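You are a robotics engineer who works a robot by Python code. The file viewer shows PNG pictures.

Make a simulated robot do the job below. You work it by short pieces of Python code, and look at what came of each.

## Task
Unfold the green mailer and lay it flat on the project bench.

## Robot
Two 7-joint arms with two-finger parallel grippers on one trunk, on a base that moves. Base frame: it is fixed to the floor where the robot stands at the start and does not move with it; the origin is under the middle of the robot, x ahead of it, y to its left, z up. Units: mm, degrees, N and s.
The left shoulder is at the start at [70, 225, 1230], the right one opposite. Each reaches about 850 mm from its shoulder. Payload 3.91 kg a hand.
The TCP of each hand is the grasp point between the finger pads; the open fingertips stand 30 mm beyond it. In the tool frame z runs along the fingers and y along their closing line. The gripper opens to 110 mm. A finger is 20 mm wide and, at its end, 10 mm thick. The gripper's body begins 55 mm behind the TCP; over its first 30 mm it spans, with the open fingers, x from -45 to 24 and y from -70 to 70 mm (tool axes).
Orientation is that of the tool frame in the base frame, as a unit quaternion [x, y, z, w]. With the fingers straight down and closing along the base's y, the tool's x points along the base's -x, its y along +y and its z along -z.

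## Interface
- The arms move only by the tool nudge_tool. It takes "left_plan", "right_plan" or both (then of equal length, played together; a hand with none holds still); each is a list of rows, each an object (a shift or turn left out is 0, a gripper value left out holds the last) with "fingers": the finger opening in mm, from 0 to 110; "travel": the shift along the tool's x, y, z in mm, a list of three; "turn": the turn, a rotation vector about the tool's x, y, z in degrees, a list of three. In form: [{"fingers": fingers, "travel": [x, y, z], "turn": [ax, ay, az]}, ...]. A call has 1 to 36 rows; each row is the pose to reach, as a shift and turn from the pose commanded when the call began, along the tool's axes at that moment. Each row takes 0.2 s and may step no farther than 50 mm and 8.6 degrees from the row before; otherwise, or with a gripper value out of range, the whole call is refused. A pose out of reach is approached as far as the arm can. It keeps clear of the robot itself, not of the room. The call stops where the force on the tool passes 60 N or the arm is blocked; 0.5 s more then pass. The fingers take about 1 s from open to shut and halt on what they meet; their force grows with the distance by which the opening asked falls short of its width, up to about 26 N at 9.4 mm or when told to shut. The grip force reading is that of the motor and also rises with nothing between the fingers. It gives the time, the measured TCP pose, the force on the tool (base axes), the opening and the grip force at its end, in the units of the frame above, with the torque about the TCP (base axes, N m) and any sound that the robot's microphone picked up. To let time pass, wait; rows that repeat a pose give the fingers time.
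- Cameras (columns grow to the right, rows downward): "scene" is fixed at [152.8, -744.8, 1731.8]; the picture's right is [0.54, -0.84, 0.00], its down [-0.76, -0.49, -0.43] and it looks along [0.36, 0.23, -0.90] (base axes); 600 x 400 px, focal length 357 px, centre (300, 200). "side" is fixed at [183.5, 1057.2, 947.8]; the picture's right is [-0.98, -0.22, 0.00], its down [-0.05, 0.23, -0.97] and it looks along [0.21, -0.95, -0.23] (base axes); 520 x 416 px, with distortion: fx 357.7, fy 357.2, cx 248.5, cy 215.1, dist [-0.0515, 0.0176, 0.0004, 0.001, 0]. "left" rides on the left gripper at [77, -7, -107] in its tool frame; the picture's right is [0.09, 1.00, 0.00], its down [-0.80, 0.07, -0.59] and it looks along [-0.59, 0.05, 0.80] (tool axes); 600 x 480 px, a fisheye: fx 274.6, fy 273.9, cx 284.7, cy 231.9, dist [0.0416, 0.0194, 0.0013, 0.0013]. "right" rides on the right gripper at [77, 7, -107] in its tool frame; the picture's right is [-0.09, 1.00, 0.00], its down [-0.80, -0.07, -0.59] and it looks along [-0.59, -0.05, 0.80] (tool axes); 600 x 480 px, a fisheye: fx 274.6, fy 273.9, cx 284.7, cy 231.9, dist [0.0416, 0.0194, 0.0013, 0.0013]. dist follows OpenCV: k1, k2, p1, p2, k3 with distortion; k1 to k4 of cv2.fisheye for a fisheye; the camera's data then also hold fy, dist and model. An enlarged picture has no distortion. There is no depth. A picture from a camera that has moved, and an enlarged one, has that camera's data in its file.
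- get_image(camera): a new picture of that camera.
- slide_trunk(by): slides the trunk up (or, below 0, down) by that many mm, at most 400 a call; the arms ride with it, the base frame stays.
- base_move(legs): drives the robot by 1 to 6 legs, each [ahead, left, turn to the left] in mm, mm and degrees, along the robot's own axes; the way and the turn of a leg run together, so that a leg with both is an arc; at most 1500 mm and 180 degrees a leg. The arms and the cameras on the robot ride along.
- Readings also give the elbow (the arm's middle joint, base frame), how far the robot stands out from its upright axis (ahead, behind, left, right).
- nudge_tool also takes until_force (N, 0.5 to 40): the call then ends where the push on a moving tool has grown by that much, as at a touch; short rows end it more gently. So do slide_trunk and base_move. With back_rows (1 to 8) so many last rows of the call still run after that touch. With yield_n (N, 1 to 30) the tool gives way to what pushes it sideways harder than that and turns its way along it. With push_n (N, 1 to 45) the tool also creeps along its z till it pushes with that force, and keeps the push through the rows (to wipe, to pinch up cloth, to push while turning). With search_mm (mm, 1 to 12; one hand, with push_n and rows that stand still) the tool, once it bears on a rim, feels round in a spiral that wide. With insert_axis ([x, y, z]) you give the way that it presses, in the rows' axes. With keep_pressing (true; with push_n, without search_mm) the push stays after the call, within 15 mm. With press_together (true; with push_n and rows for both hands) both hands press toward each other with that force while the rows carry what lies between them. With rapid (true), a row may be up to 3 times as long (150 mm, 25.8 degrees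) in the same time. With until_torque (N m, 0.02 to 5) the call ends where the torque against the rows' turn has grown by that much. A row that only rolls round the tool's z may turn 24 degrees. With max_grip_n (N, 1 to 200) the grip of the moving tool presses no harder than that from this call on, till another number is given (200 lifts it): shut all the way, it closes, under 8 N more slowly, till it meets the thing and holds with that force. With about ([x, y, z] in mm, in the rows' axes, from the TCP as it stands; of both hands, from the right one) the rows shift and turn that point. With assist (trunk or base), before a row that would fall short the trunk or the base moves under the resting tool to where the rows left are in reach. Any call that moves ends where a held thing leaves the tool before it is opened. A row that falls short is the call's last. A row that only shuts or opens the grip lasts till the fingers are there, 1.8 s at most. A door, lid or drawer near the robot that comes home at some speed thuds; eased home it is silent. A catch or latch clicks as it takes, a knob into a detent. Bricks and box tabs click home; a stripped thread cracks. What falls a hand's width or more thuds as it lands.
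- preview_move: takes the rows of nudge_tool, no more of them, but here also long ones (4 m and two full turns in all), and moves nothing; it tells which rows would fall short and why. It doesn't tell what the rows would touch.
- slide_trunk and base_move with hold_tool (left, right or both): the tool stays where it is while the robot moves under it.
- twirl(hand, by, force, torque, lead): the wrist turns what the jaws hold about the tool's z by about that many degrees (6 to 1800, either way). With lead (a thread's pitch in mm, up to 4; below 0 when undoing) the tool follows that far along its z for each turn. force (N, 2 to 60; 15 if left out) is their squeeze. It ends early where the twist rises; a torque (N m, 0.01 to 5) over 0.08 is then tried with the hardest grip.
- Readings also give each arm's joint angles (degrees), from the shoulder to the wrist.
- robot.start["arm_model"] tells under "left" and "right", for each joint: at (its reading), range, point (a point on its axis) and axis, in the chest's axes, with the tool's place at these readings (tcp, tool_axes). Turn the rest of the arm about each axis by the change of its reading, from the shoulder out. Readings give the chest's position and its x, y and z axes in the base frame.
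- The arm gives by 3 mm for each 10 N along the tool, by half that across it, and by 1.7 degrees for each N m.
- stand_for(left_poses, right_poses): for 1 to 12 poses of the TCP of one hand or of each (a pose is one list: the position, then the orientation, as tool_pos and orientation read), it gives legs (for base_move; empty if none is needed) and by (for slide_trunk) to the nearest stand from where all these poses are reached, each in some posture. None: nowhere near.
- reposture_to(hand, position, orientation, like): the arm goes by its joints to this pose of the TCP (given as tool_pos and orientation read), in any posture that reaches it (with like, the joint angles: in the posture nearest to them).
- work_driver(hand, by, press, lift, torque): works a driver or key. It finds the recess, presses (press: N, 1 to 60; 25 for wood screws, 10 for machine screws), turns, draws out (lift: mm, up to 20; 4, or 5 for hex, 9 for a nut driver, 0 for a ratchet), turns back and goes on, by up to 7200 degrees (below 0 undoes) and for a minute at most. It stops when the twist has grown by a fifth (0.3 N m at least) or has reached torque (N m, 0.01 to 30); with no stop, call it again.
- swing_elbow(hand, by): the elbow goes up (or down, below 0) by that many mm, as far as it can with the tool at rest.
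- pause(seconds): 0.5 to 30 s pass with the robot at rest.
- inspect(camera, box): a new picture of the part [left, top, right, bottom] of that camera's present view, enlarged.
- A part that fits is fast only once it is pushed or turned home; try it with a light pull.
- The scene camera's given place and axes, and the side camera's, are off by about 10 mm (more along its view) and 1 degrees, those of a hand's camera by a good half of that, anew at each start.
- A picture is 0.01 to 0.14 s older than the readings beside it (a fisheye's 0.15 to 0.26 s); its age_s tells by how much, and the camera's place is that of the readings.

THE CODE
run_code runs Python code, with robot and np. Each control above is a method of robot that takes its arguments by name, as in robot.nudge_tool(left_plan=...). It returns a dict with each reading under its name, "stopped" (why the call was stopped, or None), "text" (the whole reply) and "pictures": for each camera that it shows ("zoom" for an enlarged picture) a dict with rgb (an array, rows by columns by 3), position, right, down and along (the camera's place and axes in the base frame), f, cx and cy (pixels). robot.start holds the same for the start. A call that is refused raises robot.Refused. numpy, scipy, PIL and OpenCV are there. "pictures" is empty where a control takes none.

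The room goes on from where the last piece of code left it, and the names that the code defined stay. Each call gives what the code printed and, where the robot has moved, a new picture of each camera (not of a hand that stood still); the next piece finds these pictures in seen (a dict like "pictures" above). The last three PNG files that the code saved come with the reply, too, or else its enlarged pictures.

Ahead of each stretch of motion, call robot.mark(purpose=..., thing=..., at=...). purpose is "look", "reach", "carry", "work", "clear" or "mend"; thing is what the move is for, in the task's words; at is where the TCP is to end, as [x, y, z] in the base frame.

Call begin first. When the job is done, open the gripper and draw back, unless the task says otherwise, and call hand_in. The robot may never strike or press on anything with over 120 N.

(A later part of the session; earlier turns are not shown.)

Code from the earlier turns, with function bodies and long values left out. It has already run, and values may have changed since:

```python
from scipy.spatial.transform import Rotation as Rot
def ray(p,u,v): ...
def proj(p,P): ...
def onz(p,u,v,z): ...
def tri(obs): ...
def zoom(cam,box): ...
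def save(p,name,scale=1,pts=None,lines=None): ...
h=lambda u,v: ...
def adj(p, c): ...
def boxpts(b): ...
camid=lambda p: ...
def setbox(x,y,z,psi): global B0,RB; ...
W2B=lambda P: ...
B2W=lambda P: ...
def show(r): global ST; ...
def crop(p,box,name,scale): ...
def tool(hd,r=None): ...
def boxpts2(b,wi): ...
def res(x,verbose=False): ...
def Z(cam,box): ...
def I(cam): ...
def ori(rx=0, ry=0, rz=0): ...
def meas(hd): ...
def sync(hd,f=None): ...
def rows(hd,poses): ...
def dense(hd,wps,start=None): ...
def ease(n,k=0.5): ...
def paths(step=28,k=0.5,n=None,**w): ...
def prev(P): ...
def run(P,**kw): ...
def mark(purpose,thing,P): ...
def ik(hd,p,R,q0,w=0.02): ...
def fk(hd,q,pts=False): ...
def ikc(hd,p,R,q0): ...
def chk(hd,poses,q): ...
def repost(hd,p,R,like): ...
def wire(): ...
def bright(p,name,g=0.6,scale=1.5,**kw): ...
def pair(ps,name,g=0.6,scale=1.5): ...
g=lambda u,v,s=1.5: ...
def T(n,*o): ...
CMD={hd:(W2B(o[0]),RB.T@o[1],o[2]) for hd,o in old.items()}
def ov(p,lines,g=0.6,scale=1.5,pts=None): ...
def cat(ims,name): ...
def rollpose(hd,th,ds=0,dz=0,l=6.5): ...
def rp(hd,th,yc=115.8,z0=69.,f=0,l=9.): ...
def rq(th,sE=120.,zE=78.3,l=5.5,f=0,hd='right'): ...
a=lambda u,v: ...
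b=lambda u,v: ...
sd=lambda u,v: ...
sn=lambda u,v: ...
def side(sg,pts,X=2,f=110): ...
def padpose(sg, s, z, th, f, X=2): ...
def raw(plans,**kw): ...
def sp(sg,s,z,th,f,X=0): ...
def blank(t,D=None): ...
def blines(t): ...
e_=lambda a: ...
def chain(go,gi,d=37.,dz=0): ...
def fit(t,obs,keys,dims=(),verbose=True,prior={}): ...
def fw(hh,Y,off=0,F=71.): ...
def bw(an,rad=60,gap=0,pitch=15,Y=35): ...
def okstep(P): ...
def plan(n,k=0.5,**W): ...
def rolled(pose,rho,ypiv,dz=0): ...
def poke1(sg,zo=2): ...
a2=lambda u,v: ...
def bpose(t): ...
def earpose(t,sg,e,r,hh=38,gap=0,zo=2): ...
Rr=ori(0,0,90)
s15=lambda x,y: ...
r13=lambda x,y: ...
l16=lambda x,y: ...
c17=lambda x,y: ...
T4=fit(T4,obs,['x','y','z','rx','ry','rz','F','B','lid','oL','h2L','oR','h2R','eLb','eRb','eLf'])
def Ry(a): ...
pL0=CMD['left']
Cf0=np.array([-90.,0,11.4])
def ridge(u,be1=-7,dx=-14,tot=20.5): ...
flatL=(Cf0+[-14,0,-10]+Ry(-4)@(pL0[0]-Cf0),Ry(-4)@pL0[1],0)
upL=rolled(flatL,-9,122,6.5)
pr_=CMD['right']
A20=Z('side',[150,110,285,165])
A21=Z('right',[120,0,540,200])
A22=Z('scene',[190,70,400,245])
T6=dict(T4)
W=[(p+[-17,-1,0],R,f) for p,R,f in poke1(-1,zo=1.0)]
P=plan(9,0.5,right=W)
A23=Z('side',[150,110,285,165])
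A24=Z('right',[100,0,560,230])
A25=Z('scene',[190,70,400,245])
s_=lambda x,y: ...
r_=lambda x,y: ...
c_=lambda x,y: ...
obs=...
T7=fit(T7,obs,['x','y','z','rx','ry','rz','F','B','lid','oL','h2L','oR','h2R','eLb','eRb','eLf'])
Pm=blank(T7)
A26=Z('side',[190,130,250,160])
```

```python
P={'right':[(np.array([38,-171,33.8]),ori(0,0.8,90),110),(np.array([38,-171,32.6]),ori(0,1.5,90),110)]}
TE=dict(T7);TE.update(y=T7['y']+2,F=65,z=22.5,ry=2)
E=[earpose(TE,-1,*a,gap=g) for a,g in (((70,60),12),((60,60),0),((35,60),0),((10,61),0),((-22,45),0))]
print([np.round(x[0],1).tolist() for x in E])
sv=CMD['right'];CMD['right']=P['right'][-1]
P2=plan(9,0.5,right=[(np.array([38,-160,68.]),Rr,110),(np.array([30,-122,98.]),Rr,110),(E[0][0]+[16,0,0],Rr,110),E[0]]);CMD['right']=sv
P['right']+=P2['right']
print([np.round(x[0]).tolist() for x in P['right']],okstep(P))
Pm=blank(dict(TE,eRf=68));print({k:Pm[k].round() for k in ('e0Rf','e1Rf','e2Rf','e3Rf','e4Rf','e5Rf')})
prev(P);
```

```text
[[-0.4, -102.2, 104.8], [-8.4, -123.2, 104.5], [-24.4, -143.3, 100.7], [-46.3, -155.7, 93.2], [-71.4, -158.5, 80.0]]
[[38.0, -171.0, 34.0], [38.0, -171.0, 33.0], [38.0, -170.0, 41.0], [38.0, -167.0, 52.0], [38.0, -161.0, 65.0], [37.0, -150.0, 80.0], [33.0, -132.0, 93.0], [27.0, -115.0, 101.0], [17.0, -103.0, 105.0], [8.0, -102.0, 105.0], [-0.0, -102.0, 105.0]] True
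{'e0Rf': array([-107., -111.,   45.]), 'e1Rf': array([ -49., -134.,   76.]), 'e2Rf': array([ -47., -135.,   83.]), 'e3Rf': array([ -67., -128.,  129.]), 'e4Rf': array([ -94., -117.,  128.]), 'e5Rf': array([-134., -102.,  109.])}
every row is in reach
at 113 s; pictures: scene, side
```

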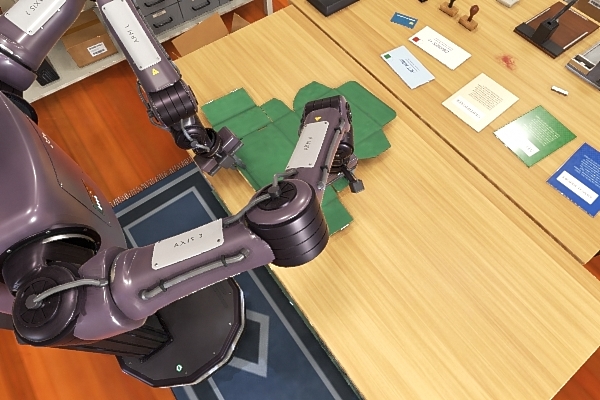

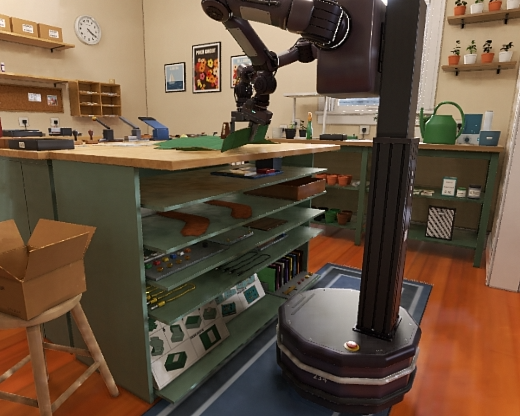

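```python
Pa={'right':P['right'][:2]}
sv=CMD['right'];CMD['right']=Pa['right'][-1]
P2=plan(17,0.6,right=[(np.array([38,-160,68.]),Rr,110),(np.array([30,-122,98.]),Rr,110),(E[0][0]+[14,-1,0],Rr,110),(E[0][0]+[0,-3,0],Rr,110)]+E[1:]);CMD['right']=sv
P={'right':Pa['right']+P2['right']+[P2['right'][-1]]*2}
print([np.round(x[0]).tolist() for x in P['right']],okstep(P))
if 'every row is in reach' in prev(P)['text']:
    mark('work','green mailer (right ears)',P)
    run(P)
A27=Z('side',[160,105,295,165]);A28=Z('right',[130,0,590,290]);A29=Z('scene',[190,70,400,245])
T8=dict(TE);T8.update(y=T7['y'],oR=0,eRb=0,eRf=-22,ry=1,F=66,B=1,lid=0,z=23.5)
cat([ov(A27,blines(T8),0.6,3.5)[400:1100]],'a.png');cat([ov(A28,blines(T8),0.7,2)],'b.png');cat([ov(A29,blines(T8),0.7,2.5)],'c.png')
```

```text
[[38.0, -171.0, 34.0], [38.0, -171.0, 33.0], [38.0, -170.0, 39.0], [38.0, -169.0, 45.0], [38.0, -166.0, 54.0], [38.0, -162.0, 64.0], [38.0, -155.0, 75.0], [36.0, -142.0, 86.0], [31.0, -125.0, 96.0], [21.0, -107.0, 104.0], [1.0, -105.0, 105.0], [-8.0, -122.0, 105.0], [-19.0, -138.0, 102.0], [-31.0, -149.0, 99.0], [-43.0, -155.0, 94.0], [-53.0, -157.0, 90.0], [-61.0, -158.0, 86.0], [-66.0, -158.0, 83.0], [-71.0, -158.0, 80.0], [-71.0, -158.0, 80.0], [-71.0, -158.0, 80.0]] True
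every row is in reach
t 117.3 stopped: None
left tcp [-122.4   19.    73.1] tip [-110.6   14.7   45.9] F [ 0.2 -0.2  0.1] M [0.37, -0.02, -0.08] open 2.9 20.6 
    q [107.7, 20.0, -119.7, 121.0, -55.9, -21.3, 97.9] elb [-199.8  307.1  451.5]
right tcp [ -72.  -157.4  109.4] tip [ -71.9 -157.4   79.4] F [-0.2 -0.3  1.1] M [0.0, -0.03, 0.02] open 109.7 0.0 
    q [111.3, 34.2, -118.1, 104.5, -70.4, 12.5, 68.5] elb [-230.5 -385.1  456.2]
["right joints allow a turn about the tool's z of: [100.0, -250.0]"]
at 117 s; pictures: scene, right, side, a.png, b.png, c.png
```

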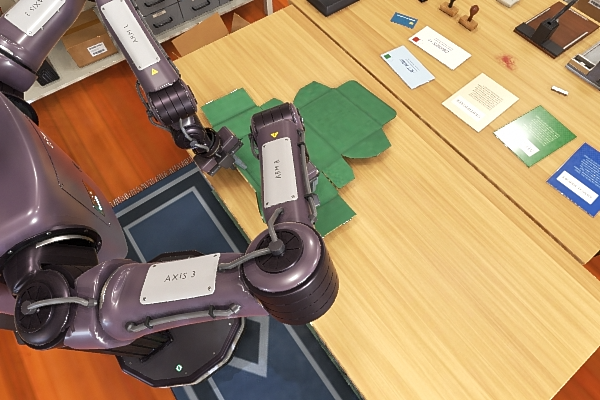

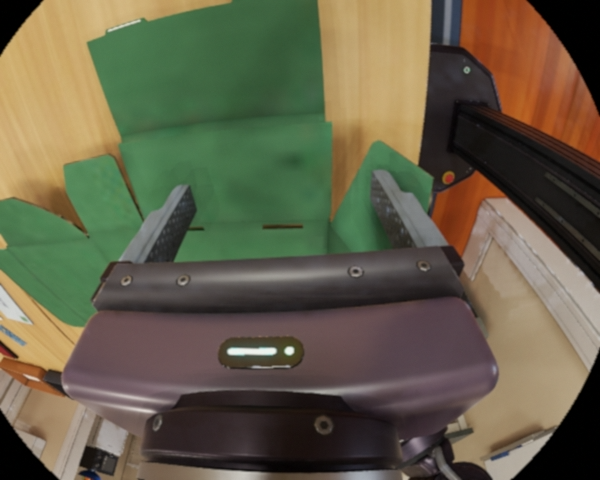

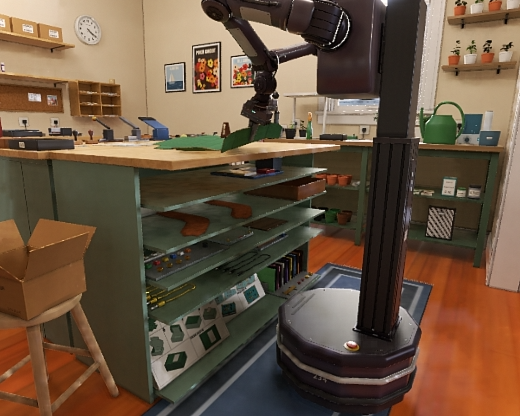

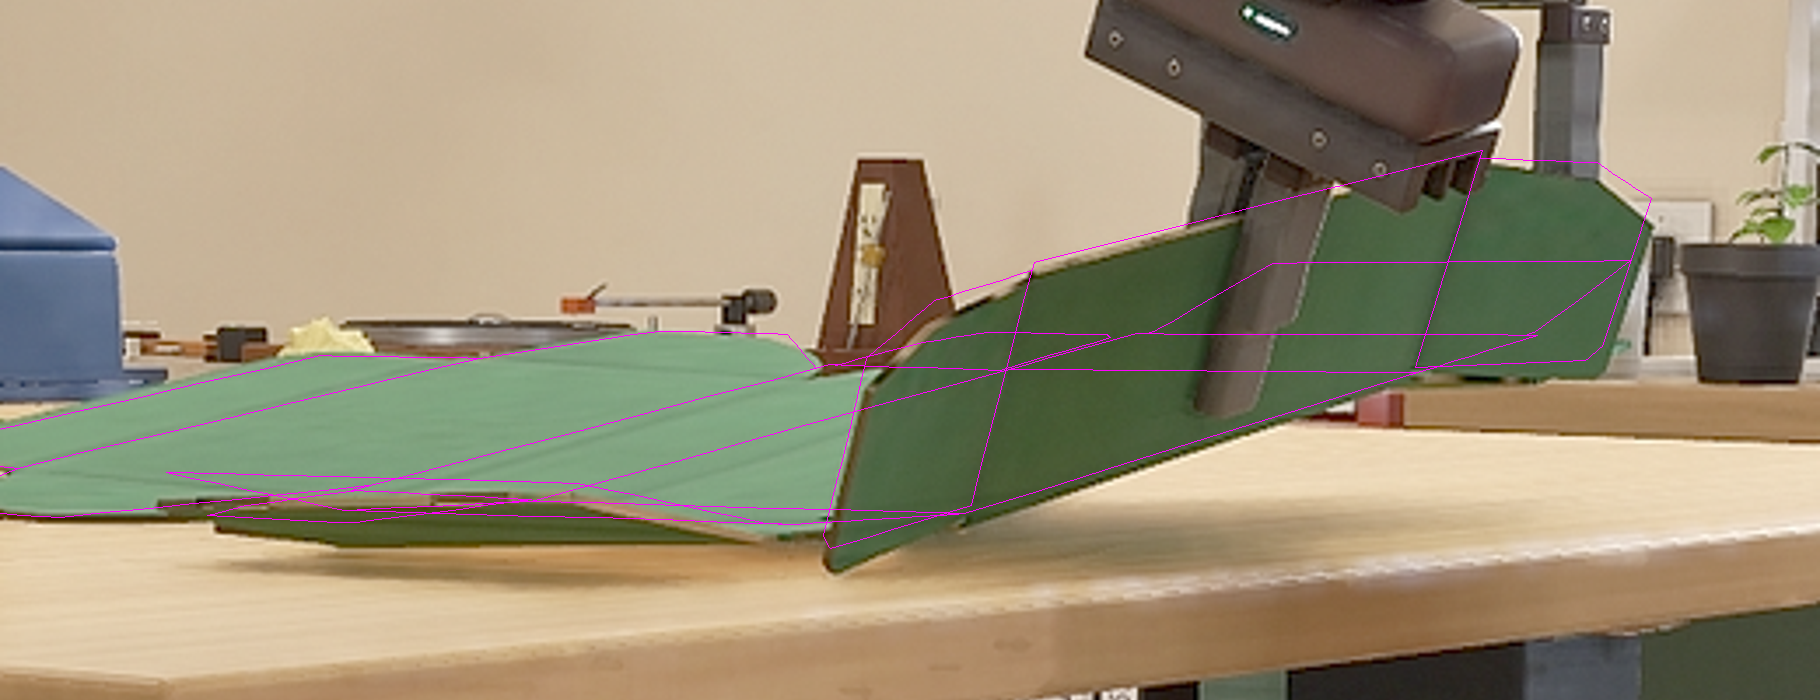

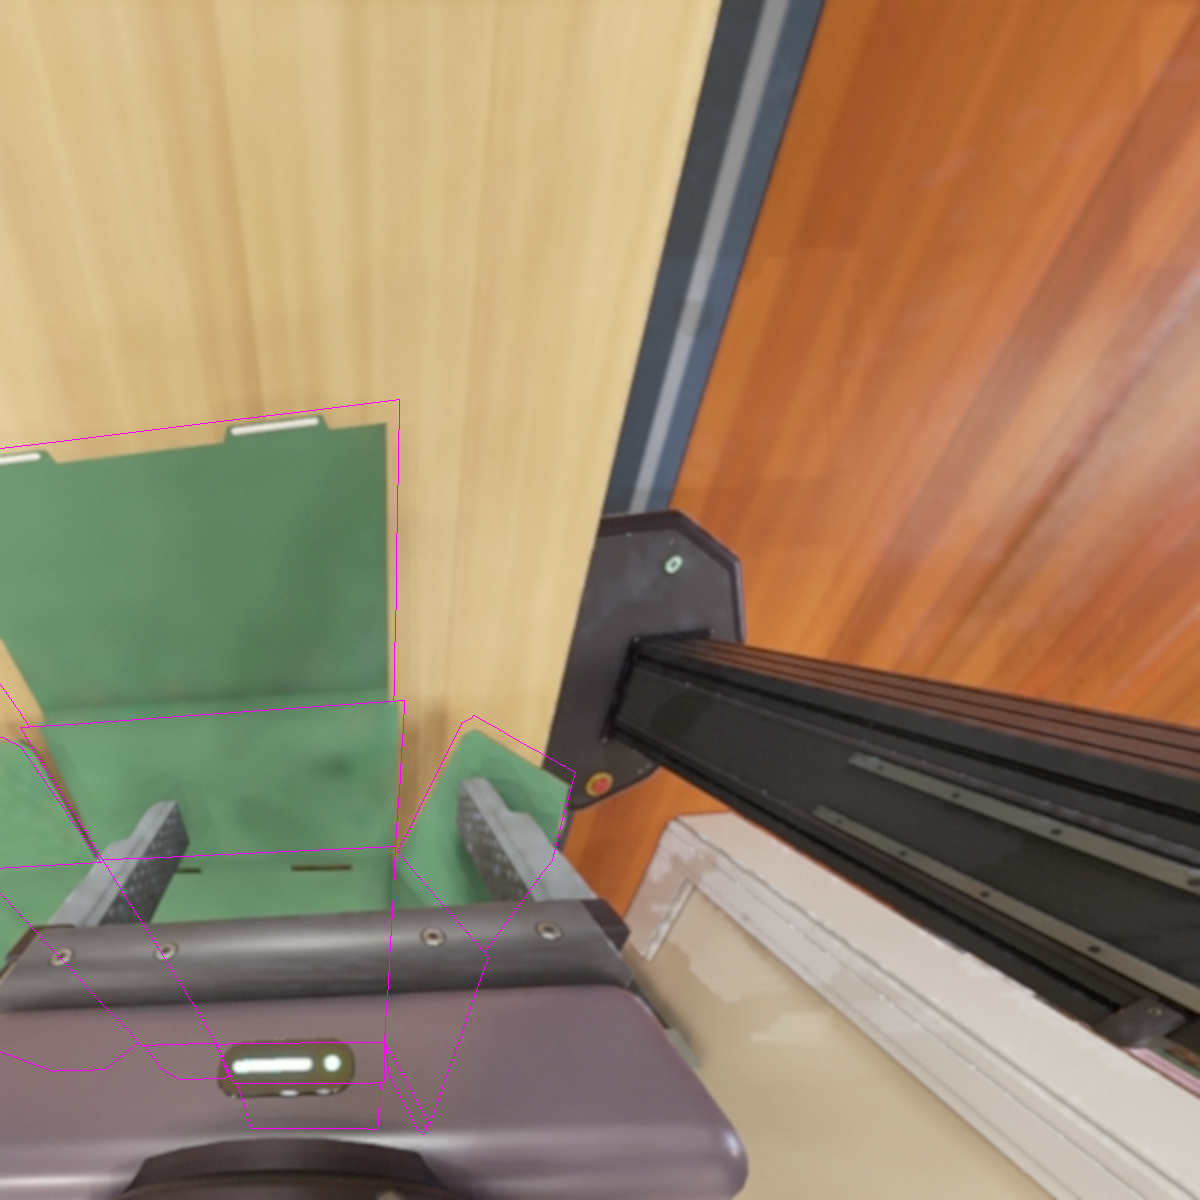

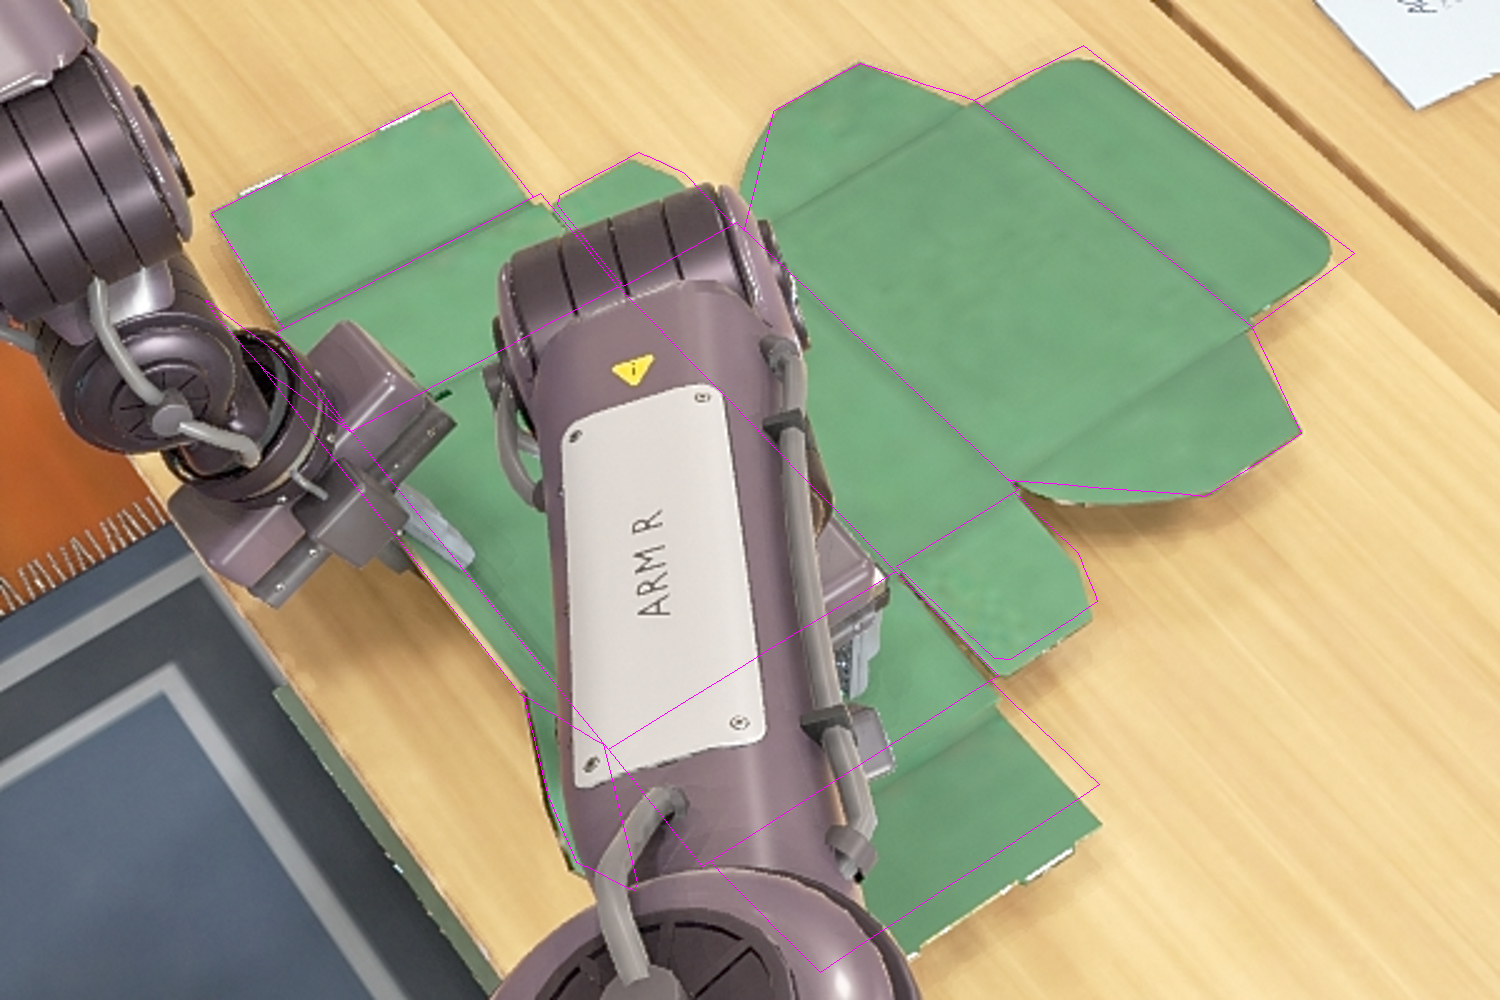

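```python
# left-hand pose from front crease position (X,z) and wall elevation al (deg)
def lw(X,z,al,f=0,Y=10.):
    R=Ry(al-71);return (np.array([X,Y-10,z])+R@(pL0[0]-Cf0),R@pL0[1],f)
print(np.round(lw(-104,1.4,67)[0],1),np.round(flatL[0],1))
def fwplan(al=0,zf=82,n=16):
    L=[rolled(lw(-104,22,52),-4,0,6),lw(-101,48,30),lw(-98,68,12+al/2),lw(-95,zf,al)]
    ph=np.radians(21.5+al);c=np.array([-95+138*np.cos(ph),zf-138*np.sin(ph)+1.5])
    pin=np.array([c[0]+9,-25,c[1]+2])
    Rr2=ori(0,0,90)
    Rt=[(np.array([-45,-150,92.]),Rr,90),(np.array([15,-80,85.]),Rr2,20),(pin+[0,-8,22],Rr2,0),(pin,Rr2,0)]
    return plan(n,0.5,left=L,right=Rt)
for al,zf in((0,82),(0,110),(8,100),(15,120)):
    P=fwplan(al,zf);print(al,zf,len(P['left']),np.round(P['left'][-1][0]),np.round(P['right'][-1][0]));prev(P)
```

```text
[-110.8   10.    21.2] [-110.8   10.    21.2]
0 82 16 [-116.   10.   83.] [ 42. -25.  35.]
left hand would fall short: row 9, 10, 11, 12, 13, 14, 15, 16 (row 9: the arm would meet the robot's body; short by 5.0 mm and 9.0 degrees; another posture of the arm reaches the last pose; with assist the robot looks for a place from which the rows are in reach)
0 110 16 [-116.   10.  111.] [ 42. -25.  63.]
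left hand would fall short: row 9, 10, 11, 12, 13, 14, 15, 16 (row 9: the arm would meet the robot's body; short by 4.0 mm and 9.0 degrees; another posture of the arm reaches the last pose; with assist the robot looks for a place from which the rows are in reach)
8 100 16 [-116.   10.  104.] [ 34. -25.  36.]
left hand would fall short: row 9, 10, 11, 12, 13, 14, 15, 16 (row 9: the arm would meet the robot's body; short by 2.0 mm and 4.0 degrees; another posture of the arm reaches the last pose; with assist the robot looks for a place from which the rows are in reach)
15 120 16 [-115.   10.  127.] [ 25. -25.  41.]
left hand would fall short: row 10, 11, 12, 13, 14, 15, 16 (row 10: joint 5 at its end (1 is at the shoulder); short by 5.0 mm and 7.0 degrees; another posture of the arm reaches the last pose; with assist the robot looks for a place from which the rows are in reach)
at 117 s; pictures: scene, side
```

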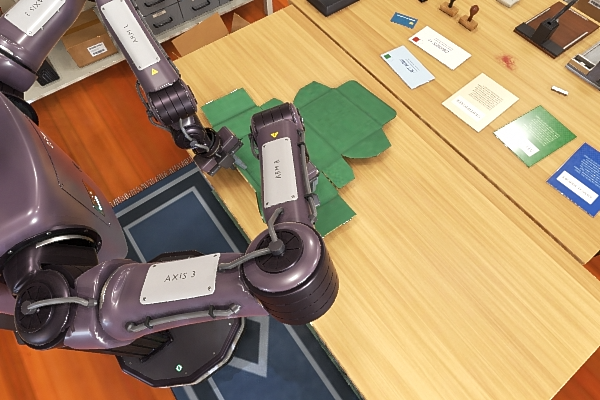

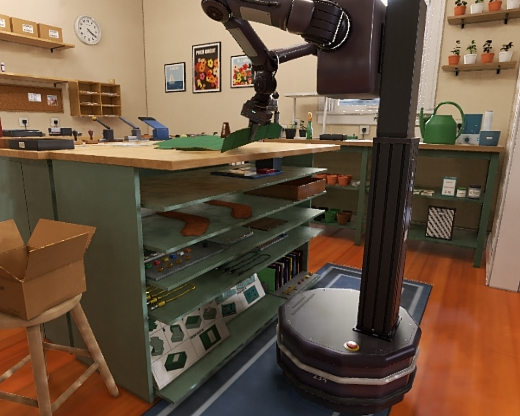

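```python
import re
def shifted(P,d,n0=4):
    d=np.array(d,float);Q={}
    for hd,x in P.items():
        p,R,f=CMD[hd];Q[hd]=[(p-d*u,R,f) for u in np.arange(1,n0+1)/n0]+[(q-d,R_,f_) for q,R_,f_ in x]
    return Q
def pv(P):
    t=robot.preview_move(**{hd+'_plan':rows(hd,x) for hd,x in P.items()})['text'];return t
P=fwplan(0,82,16)
P['left']+=[lw(-104,21,14,20),lw(-150,21,14,20),lw(-185,21,14,20)];P['right']+=[(np.array([42,-25,4.]),Rr,0)]*3
for d in [(-100,0,0),(-150,0,0),(-200,0,0),(0,0,150),(0,0,200),(0,0,-150),(-100,0,-150),(-150,0,-100),(-100,-100,0),(0,-150,0),(-100,100,0),(0,150,0),(0,250,0),(-100,0,100)]:
    t=pv(shifted(P,d));print(d,re.sub(r'; (another|with assist)[^\n]*','',t).replace('\n',' | '))
```

```text
(-100, 0, 0) left hand would fall short: row 15, 16, 17, 18, 19, 20, 21, 22, 23 (row 15: the arm would meet the robot's body; short by 1.0 mm and 4.0 degrees | right hand would fall short: row 14, 15, 16, 17, 18, 19, 20, 21, 22, 23 (row 14: joint 3 at its end (1 is at the shoulder); short by 16.0 mm and 0.0 degrees; the last pose is in reach with the trunk moved by -50.0 mm
(-150, 0, 0) right hand would fall short: row 11, 12, 13, 14, 15, 16, 17, 18, 19, 20, 21, 22, 23 (row 11: joint 3 at its end (1 is at the shoulder); short by 21.0 mm and 0.0 degrees; no clear posture reaches the last pose from here; it does with the base 100.0 mm ahead and 0.0 to the left and the trunk moved by -150.0
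(-200, 0, 0) right hand would fall short: row 6, 7, 8, 9, 10, 11, 12, 13, 14, 15, 16, 17, 18, 19, 20, 21, 22, 23 (row 6: joint 3 at its end (1 is at the shoulder); short by 10.0 mm and 0.0 degrees; no clear posture reaches the last pose from here; it does with the base 200.0 mm ahead and 0.0 to the left
(0, 0, 150) every row is in reach
(0, 0, 200) right hand would fall short: row 20, 21, 22, 23 (row 20: joint 3 at its end (1 is at the shoulder); short by 8.0 mm and 0.0 degrees
(0, 0, -150) left hand would fall short: row 13, 14, 15, 16, 17, 18, 19, 20, 21, 22, 23 (row 13: the arm would meet the robot's body; short by 4.0 mm and 9.0 degrees; the last pose is in reach with the trunk moved by 150.0 mm
(-100, 0, -150) left hand would fall short: row 16, 17, 18, 19, 20, 21, 22, 23 (row 16: the arm would meet the robot's body; short by 1.0 mm and 4.0 degrees; the last pose is in reach with the trunk moved by 50.0 mm | right hand would fall short: row 12, 13, 14, 15, 16, 17, 18, 19, 20, 21, 22, 23 (row 12: joint 3 at its end (1 is at the shoulder); short by 17.0 mm and 0.0 degrees
(-150, 0, -100) left hand would fall short: row 18, 19, 20, 21, 22, 23 (row 18: the arm would meet the robot's body; short by 1.0 mm and 4.0 degrees | right hand would fall short: row 9, 10, 11, 12, 13, 14, 15, 16, 17, 18, 19, 20, 21, 22, 23 (row 9: joint 3 at its end (1 is at the shoulder); short by 6.0 mm and 0.0 degrees; no clear posture reaches the last pose from here; it does with the base 100.0 mm ahead and 0.0 to the left; it does with the tool turned by [-11.0, -28.0, 0.0] degrees about the base axes
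(-100, -100, 0) right hand would fall short: row 12, 13, 14, 15, 16, 17, 18, 19, 20, 21, 22, 23 (row 12: joint 3 at its end (1 is at the shoulder); short by 16.0 mm and 0.0 degrees; no clear posture reaches the last pose from here; it does with the base 71.0 mm ahead and 71.0 to the left
(0, -150, 0) left hand would fall short: row 19, 20, 21, 22, 23 (row 19: joint 3, 6 at its end (1 is at the shoulder); short by 2.0 mm and 5.0 degrees | right hand would fall short: row 14, 15, 16, 17, 18, 19, 20, 21, 22, 23 (row 14: the arm would meet the robot's body; short by 7.0 mm and 0.0 degrees; no clear posture reaches the last pose from here; it does with the base 71.0 mm ahead and 71.0 to the left; it does with the tool turned by [6.0, -14.0, 0.0] degrees about the base axes
(-100, 100, 0) left hand would fall short: row 15, 16, 17, 18, 19, 20, 21, 22, 23 (row 15: the arm would meet the robot's body; short by 3.0 mm and 8.0 degrees | right hand would fall short: row 15, 16, 17, 18, 19, 20, 21, 22, 23 (row 15: joint 3 at its end (1 is at the shoulder); short by 7.0 mm and 0.0 degrees
(0, 150, 0) left hand would fall short: row 10, 11, 12, 13, 14, 15, 16, 17, 18, 19, 20, 21, 22, 23 (row 10: the arm would meet the robot's body; short by 3.0 mm and 5.0 degrees; the last pose is in reach with the trunk moved by 50.0 mm
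(0, 250, 0) left hand would fall short: row 4, 5, 6, 7, 8, 9, 10, 11, 12, 13, 14, 15, 16, 17, 18, 19, 20, 21, 22, 23 (row 4: the arm would meet the robot's body; short by 10.0 mm and 0.0 degrees; no clear posture reaches the last pose from here; it does with the base -141.0 mm ahead and -141.0 to the left; it does with the tool turned by [-7.0, 3.0, -29.0] degrees about the base axes
(-100, 0, 100) right hand would fall short: row 13, 14, 15, 16, 17, 18, 19, 20, 21, 22, 23 (row 13: joint 3 at its end (1 is at the shoulder); short by 8.0 mm and 0.0 degrees; the last pose is in reach with the trunk moved by -150.0 mm
at 117 s; pictures: scene, side
```

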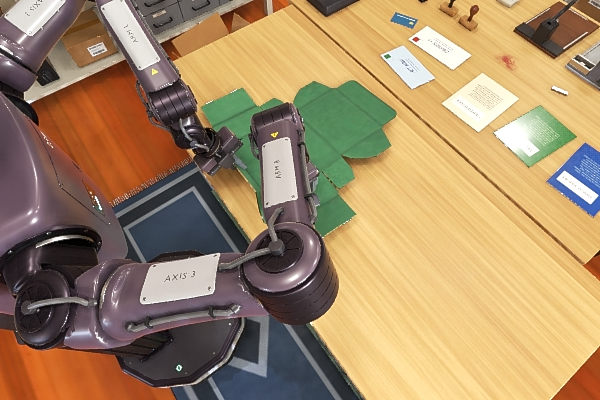

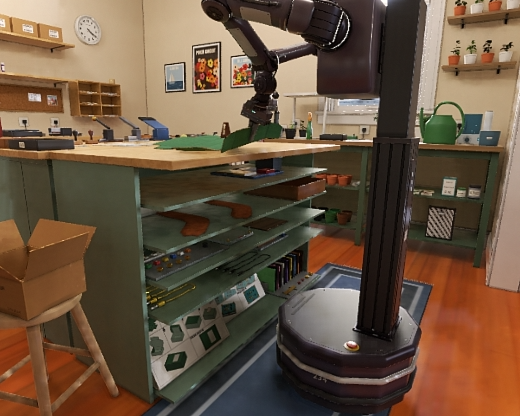

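```python
Rp=ori(0,-15,90)
P1=plan(9,0.5,left=[rolled(lw(-104,20,60),-5,0,6),lw(-103,30,48)],right=[(np.array([-45,-150,92.]),Rr,95),(np.array([15,-95,84.]),ori(0,-6,90),40),(np.array([68,-40,58.]),Rp,0)])
svc=dict(CMD);CMD.update({hd:P1[hd][-1] for hd in P1})
pinU=(np.array([76,-35,28.]),Rp,0);pinD=(np.array([76,-35,5.]),Rp,0)
P2=plan(9,0.5,left=[lw(-101,52,28),lw(-98,70,11),lw(-95,82,0)],right=[pinU])
CMD.update({hd:P2[hd][-1] for hd in P2})
P3=plan(5,0.5,left=[lw(-104,21,14)],right=[pinD])
CMD.update({hd:P3[hd][-1] for hd in P3})
P4=plan(4,0.5,left=[lw(-140,24,14,20),lw(-180,28,14,20)],right=[pinD])
CMD.update({hd:P4[hd][-1] for hd in P4})
P5=plan(7,0.5,left=[lw(-192,70,25,50,Y=30),lw(-185,170,45,70,Y=130)],right=[(np.array([60,-60,90.]),Rp,40),(np.array([-40,-220,190.]),Rp,70)])
CMD.update(svc)
print([len(p['left']) for p in (P1,P2,P3,P4,P5)]);print(pv(P1))
for dz in (110,130,150,170):
    d=np.array([0,0,dz]);Q={hd:[P1[hd][3],P1[hd][-1]]+[(P1[hd][-1][0]-d*u,P1[hd][-1][1],0) for u in(.33,.66,1)]+[(q-d,R_,f_) for Pk in(P2,P3,P4,P5) for q,R_,f_ in Pk[hd]] for hd in P1}
    print(dz,len(Q['left']),re.sub(r'; (another|with assist)[^\n]*','',pv(Q)))
```

```text
[9, 9, 5, 4, 9]
every row is in reach
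110 32 left hand would fall short: row 9, 10, 11, 12, 13, 14, 15, 16, 17, 18, 19, 20, 21, 22, 23, 24, 25, 26, 27, 28, 29, 30, 31, 32 (row 9: joint 5 at its end (1 is at the shoulder); short by 4.0 mm and 8.0 degrees; the last pose is in reach with the trunk moved by 50.0 mm
130 32 left hand would fall short: row 9, 10, 11, 12, 13, 14, 15, 16, 17, 18, 19, 20, 21, 22, 23, 24, 25, 26, 27, 28, 29, 30, 31, 32 (row 9: joint 5 at its end (1 is at the shoulder); short by 3.0 mm and 7.0 degrees; the last pose is in reach with the trunk moved by 50.0 mm
150 32 every row is in reach
170 32 every row is in reach
at 117 s; pictures: scene, side
```

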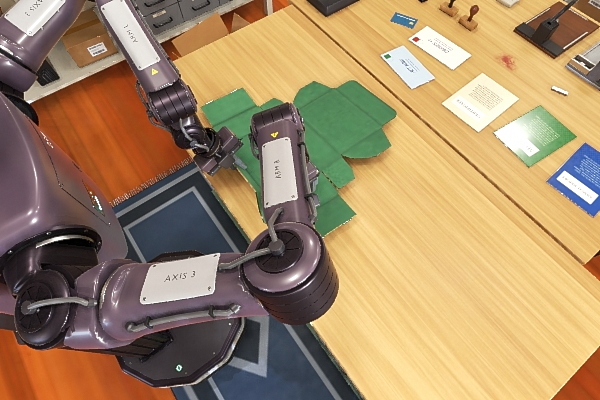

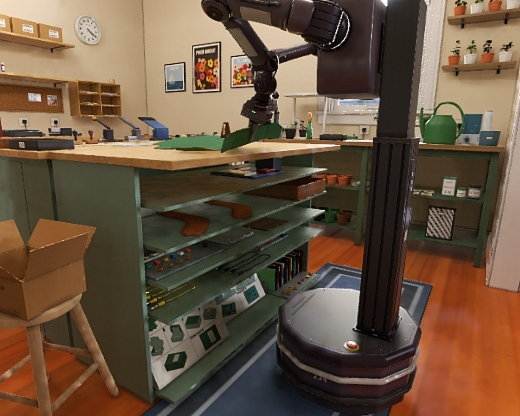

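```python
mark('work','green mailer (front wall)',{'left':P1['left']})
r=run(P1)
if not r['stopped']:
    robot.mark(purpose='work',thing='green mailer (front wall)',at=B2W(P2['left'][-1][0]-30*P2['left'][-1][1][:,2]).round().tolist())
    r=robot.slide_trunk(by=165,hold_tool='both');show(r)
    for hd in ('left','right'):
        p,R=meas(hd);print(hd,(p-CMD[hd][0]).round(1),np.degrees(Rot.from_matrix(R@CMD[hd][1].T).as_rotvec()).round(1))
A30=Z('side',[150,105,295,165]);A31=Z('scene',[190,70,400,245])
T9=dict(T8);T9.update(x=-23,y=2,rx=0,ry=3.7,z=23.5,F=44.3,B=0,lid=0,oR=-6,oL=0,eRf=0,eRb=0,eLb=0,eLf=0)
cat([ov(A30,blines(T9),0.6,3.5)[400:1100]],'a.png');cat([ov(A31,blines(T9),0.7,2.5)],'c.png')
```

```text
t 119.6 stopped: None
left tcp [-137.     8.8   68.4] tip [-116.9    8.8   46.2] F [ 1.1  0.2 -0.8] M [0.0, 0.11, -0.03] open 2.9 20.5 
    q [109.2, -4.6, -124.7, 121.5, -74.0, -36.4, 127.9] elb [-193.3  180.3  462.3]
right tcp [ 60.1 -37.9  85.5] tip [ 67.9 -37.9  56.6] F [-0.7 -0.2 -0.5] M [-0.01, -0.01, 0.03] open 0.0 20.5 
    q [103.3, 7.2, -119.3, 72.4, -61.2, 6.5, 67.6] elb [-180.7 -252.9  427.4]
["left joints allow a turn about the tool's z of: [100.0, -50.0]", "right joints allow a turn about the tool's z of: [120.0, -260.0]"]
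t 122.6 stopped: None
left tcp [-137.     9.2   67.9] tip [-116.9    9.1   45.7] F [-0.1  0.2 -0.6] M [-0.02, 0.1, 0.06] open 2.9 19.8 
    q [86.4, -14.1, -144.9, 98.4, -56.2, -49.3, 119.4] elb [-189.3  134.   501.8]
right tcp [ 60.4 -36.2  85.4] tip [ 68.2 -36.2  56.5] F [-0.3  0.1  0. ] M [0.0, -0.01, 0.01] open 0.0 20.7 
    q [83.7, -0.6, -128.3, 54.8, -47.2, 1.5, 63.8] elb [-178.6 -206.7  492.3]
[]
left [-1.  -0.9 -0.9] [-0.  -0.1 -0.1]
right [ 0.2  3.8 -1.5] [-0.1 -0.1 -0. ]
at 123 s; pictures: scene, right, left, side, a.png, c.png
```

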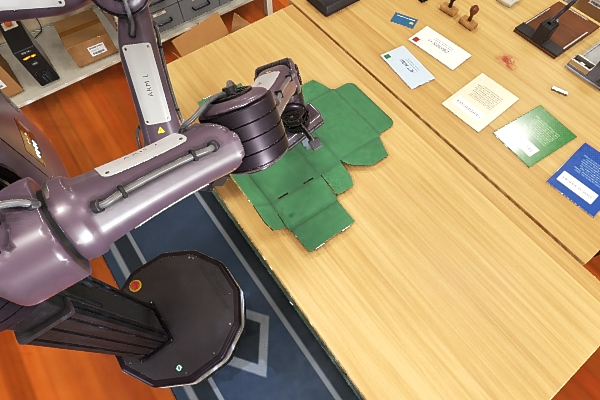

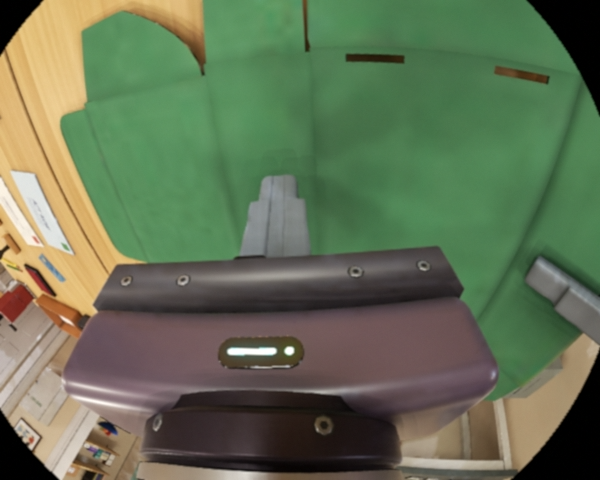

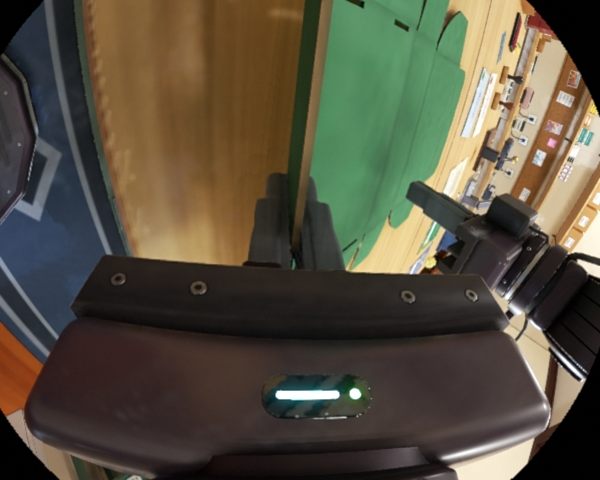

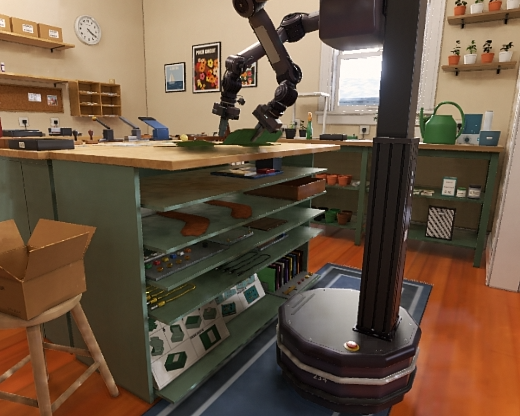

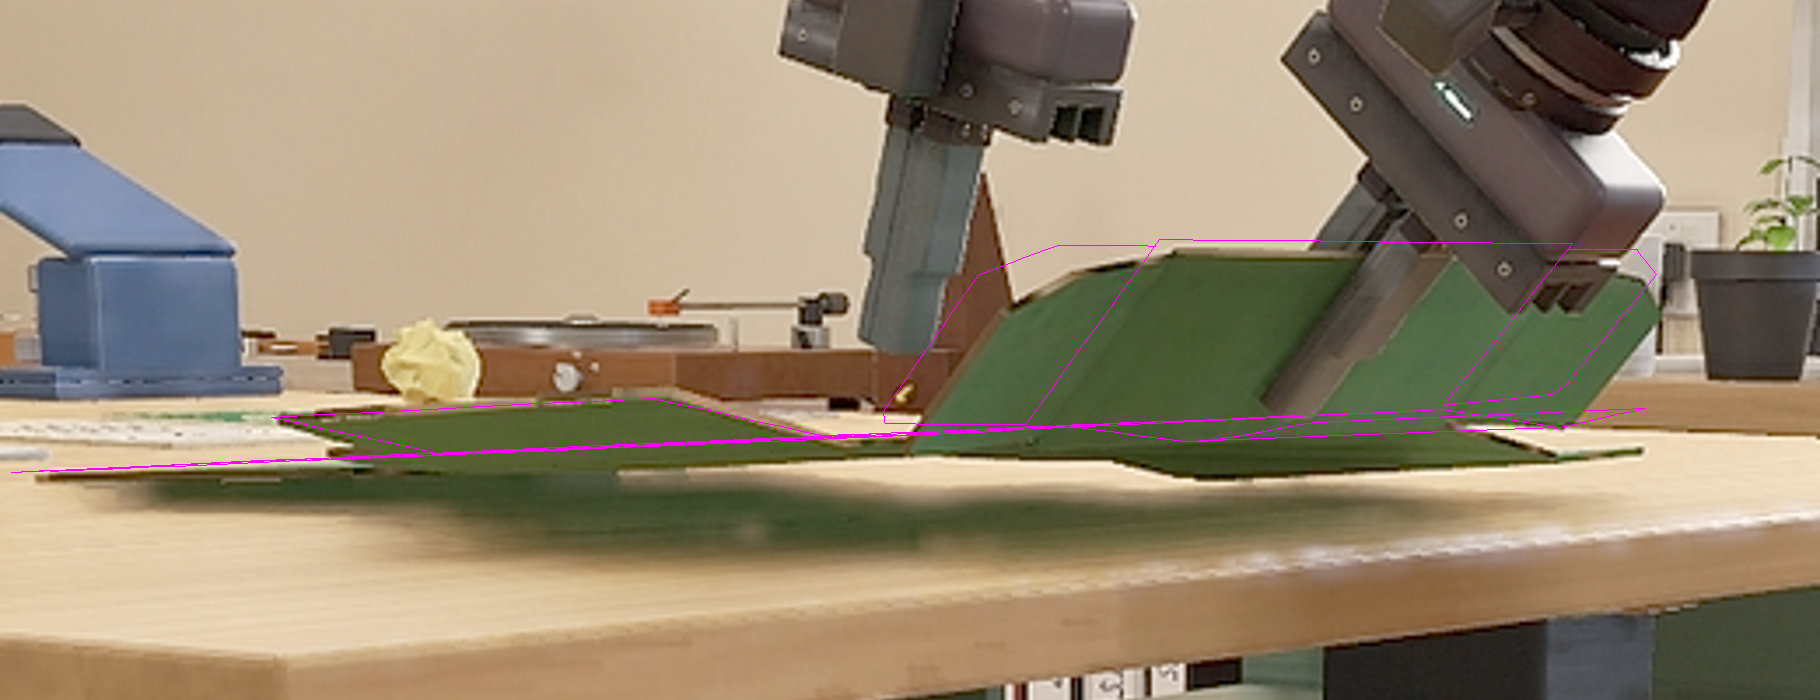

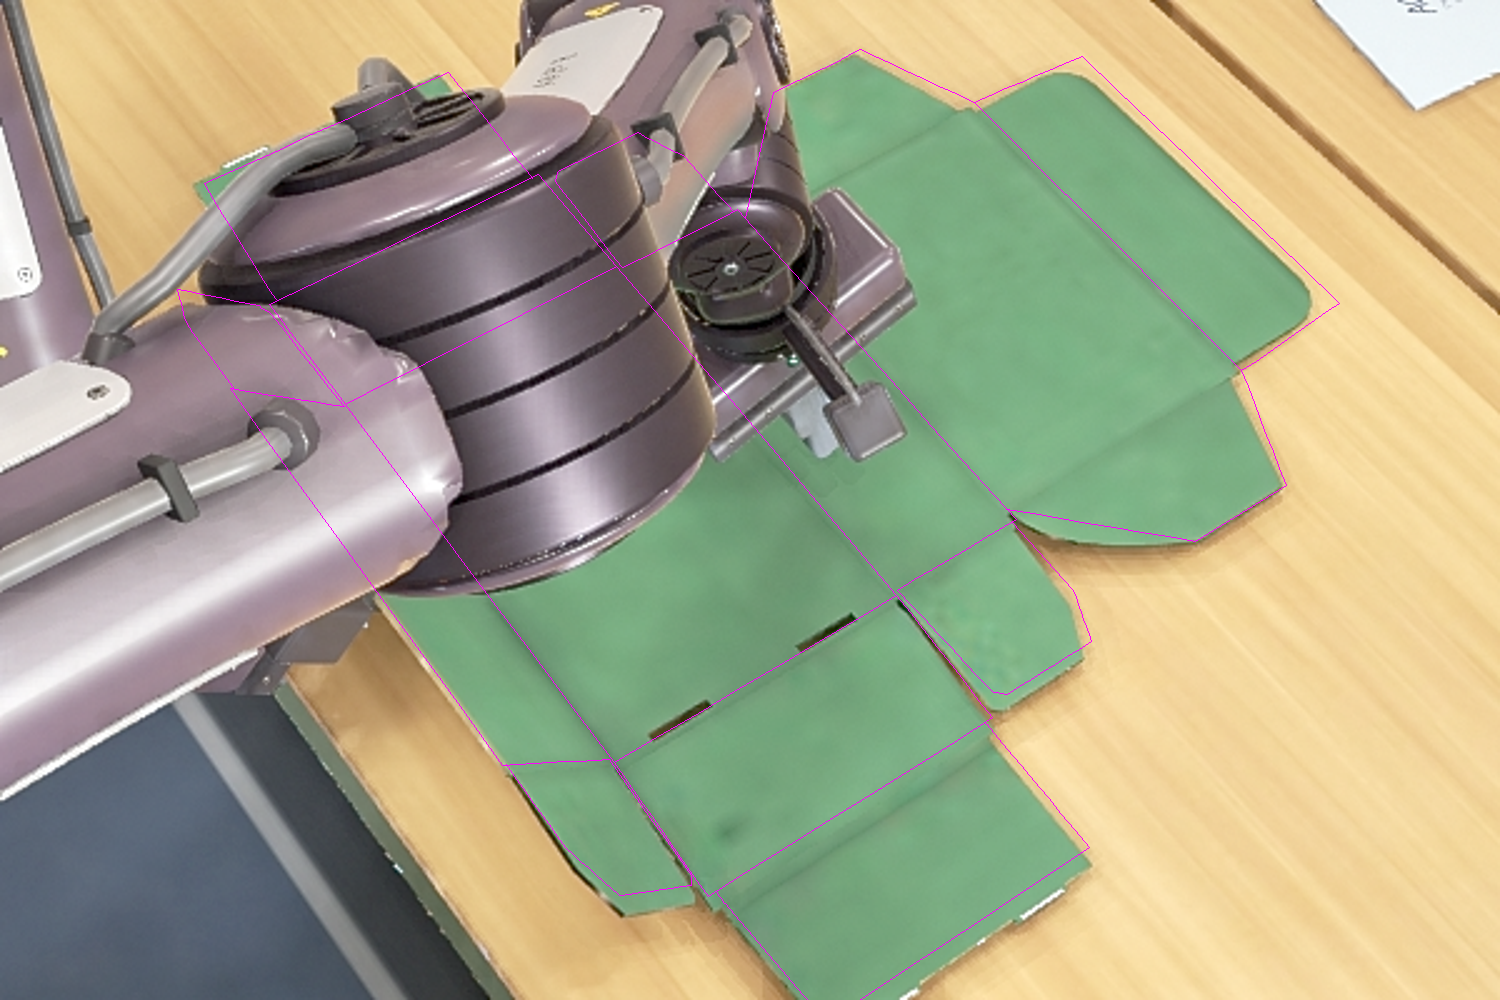

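```python
P2=plan(9,0.5,left=[lw(-101,52,28),lw(-99,70,11),lw(-97,82,0)],right=[pinU])
P2={hd:x+[x[-1]] for hd,x in P2.items()}
if 'every row is in reach' in prev(P2)['text']:
    mark('work','green mailer (front wall)',{'left':P2['left']})
    run(P2)
A32=Z('side',[150,105,295,165]);A33=Z('scene',[190,70,400,245])
T10=dict(T9);T10.update(x=-21.5,ry=21.5,z=50,F=-21.5,B=17.5,lid=0,oR=-9,eRf=-4,eRb=-4,eLf=-3)
cat([ov(A32,blines(T10),0.6,3.5)[400:1100]],'a.png');bright(A32,'b.png',0.6,3);cat([ov(A33,blines(T10),0.7,2.5)],'c.png')
```

```text
every row is in reach
t 125.6 stopped: None
left tcp [-147.6    8.9   84.4] tip [-117.6    8.8   84.3] F [ 0.5  0.5 -1.7] M [0.04, 0.14, 0.12] open 2.9 19.8 
    q [56.1, -4.8, -141.5, 79.3, -43.0, -115.7, 94.5] elb [-237.1  182.8  359.5]
right tcp [ 68.7 -33.5  55.5] tip [ 76.5 -33.6  26.6] F [-0.3 -1.1  0.7] M [0.0, -0.01, -0.02] open 0.0 20.2 
    q [77.9, -4.2, -128.2, 44.4, -46.1, 2.8, 59.6] elb [-188.  -191.2  460.8]
["left joints allow a turn about the tool's z of: [40.0, -80.0]", "right joints allow a turn about the tool's z of: [240.0, -240.0]"]
at 126 s; pictures: scene, right, left, side, a.png, b.png, c.png
```

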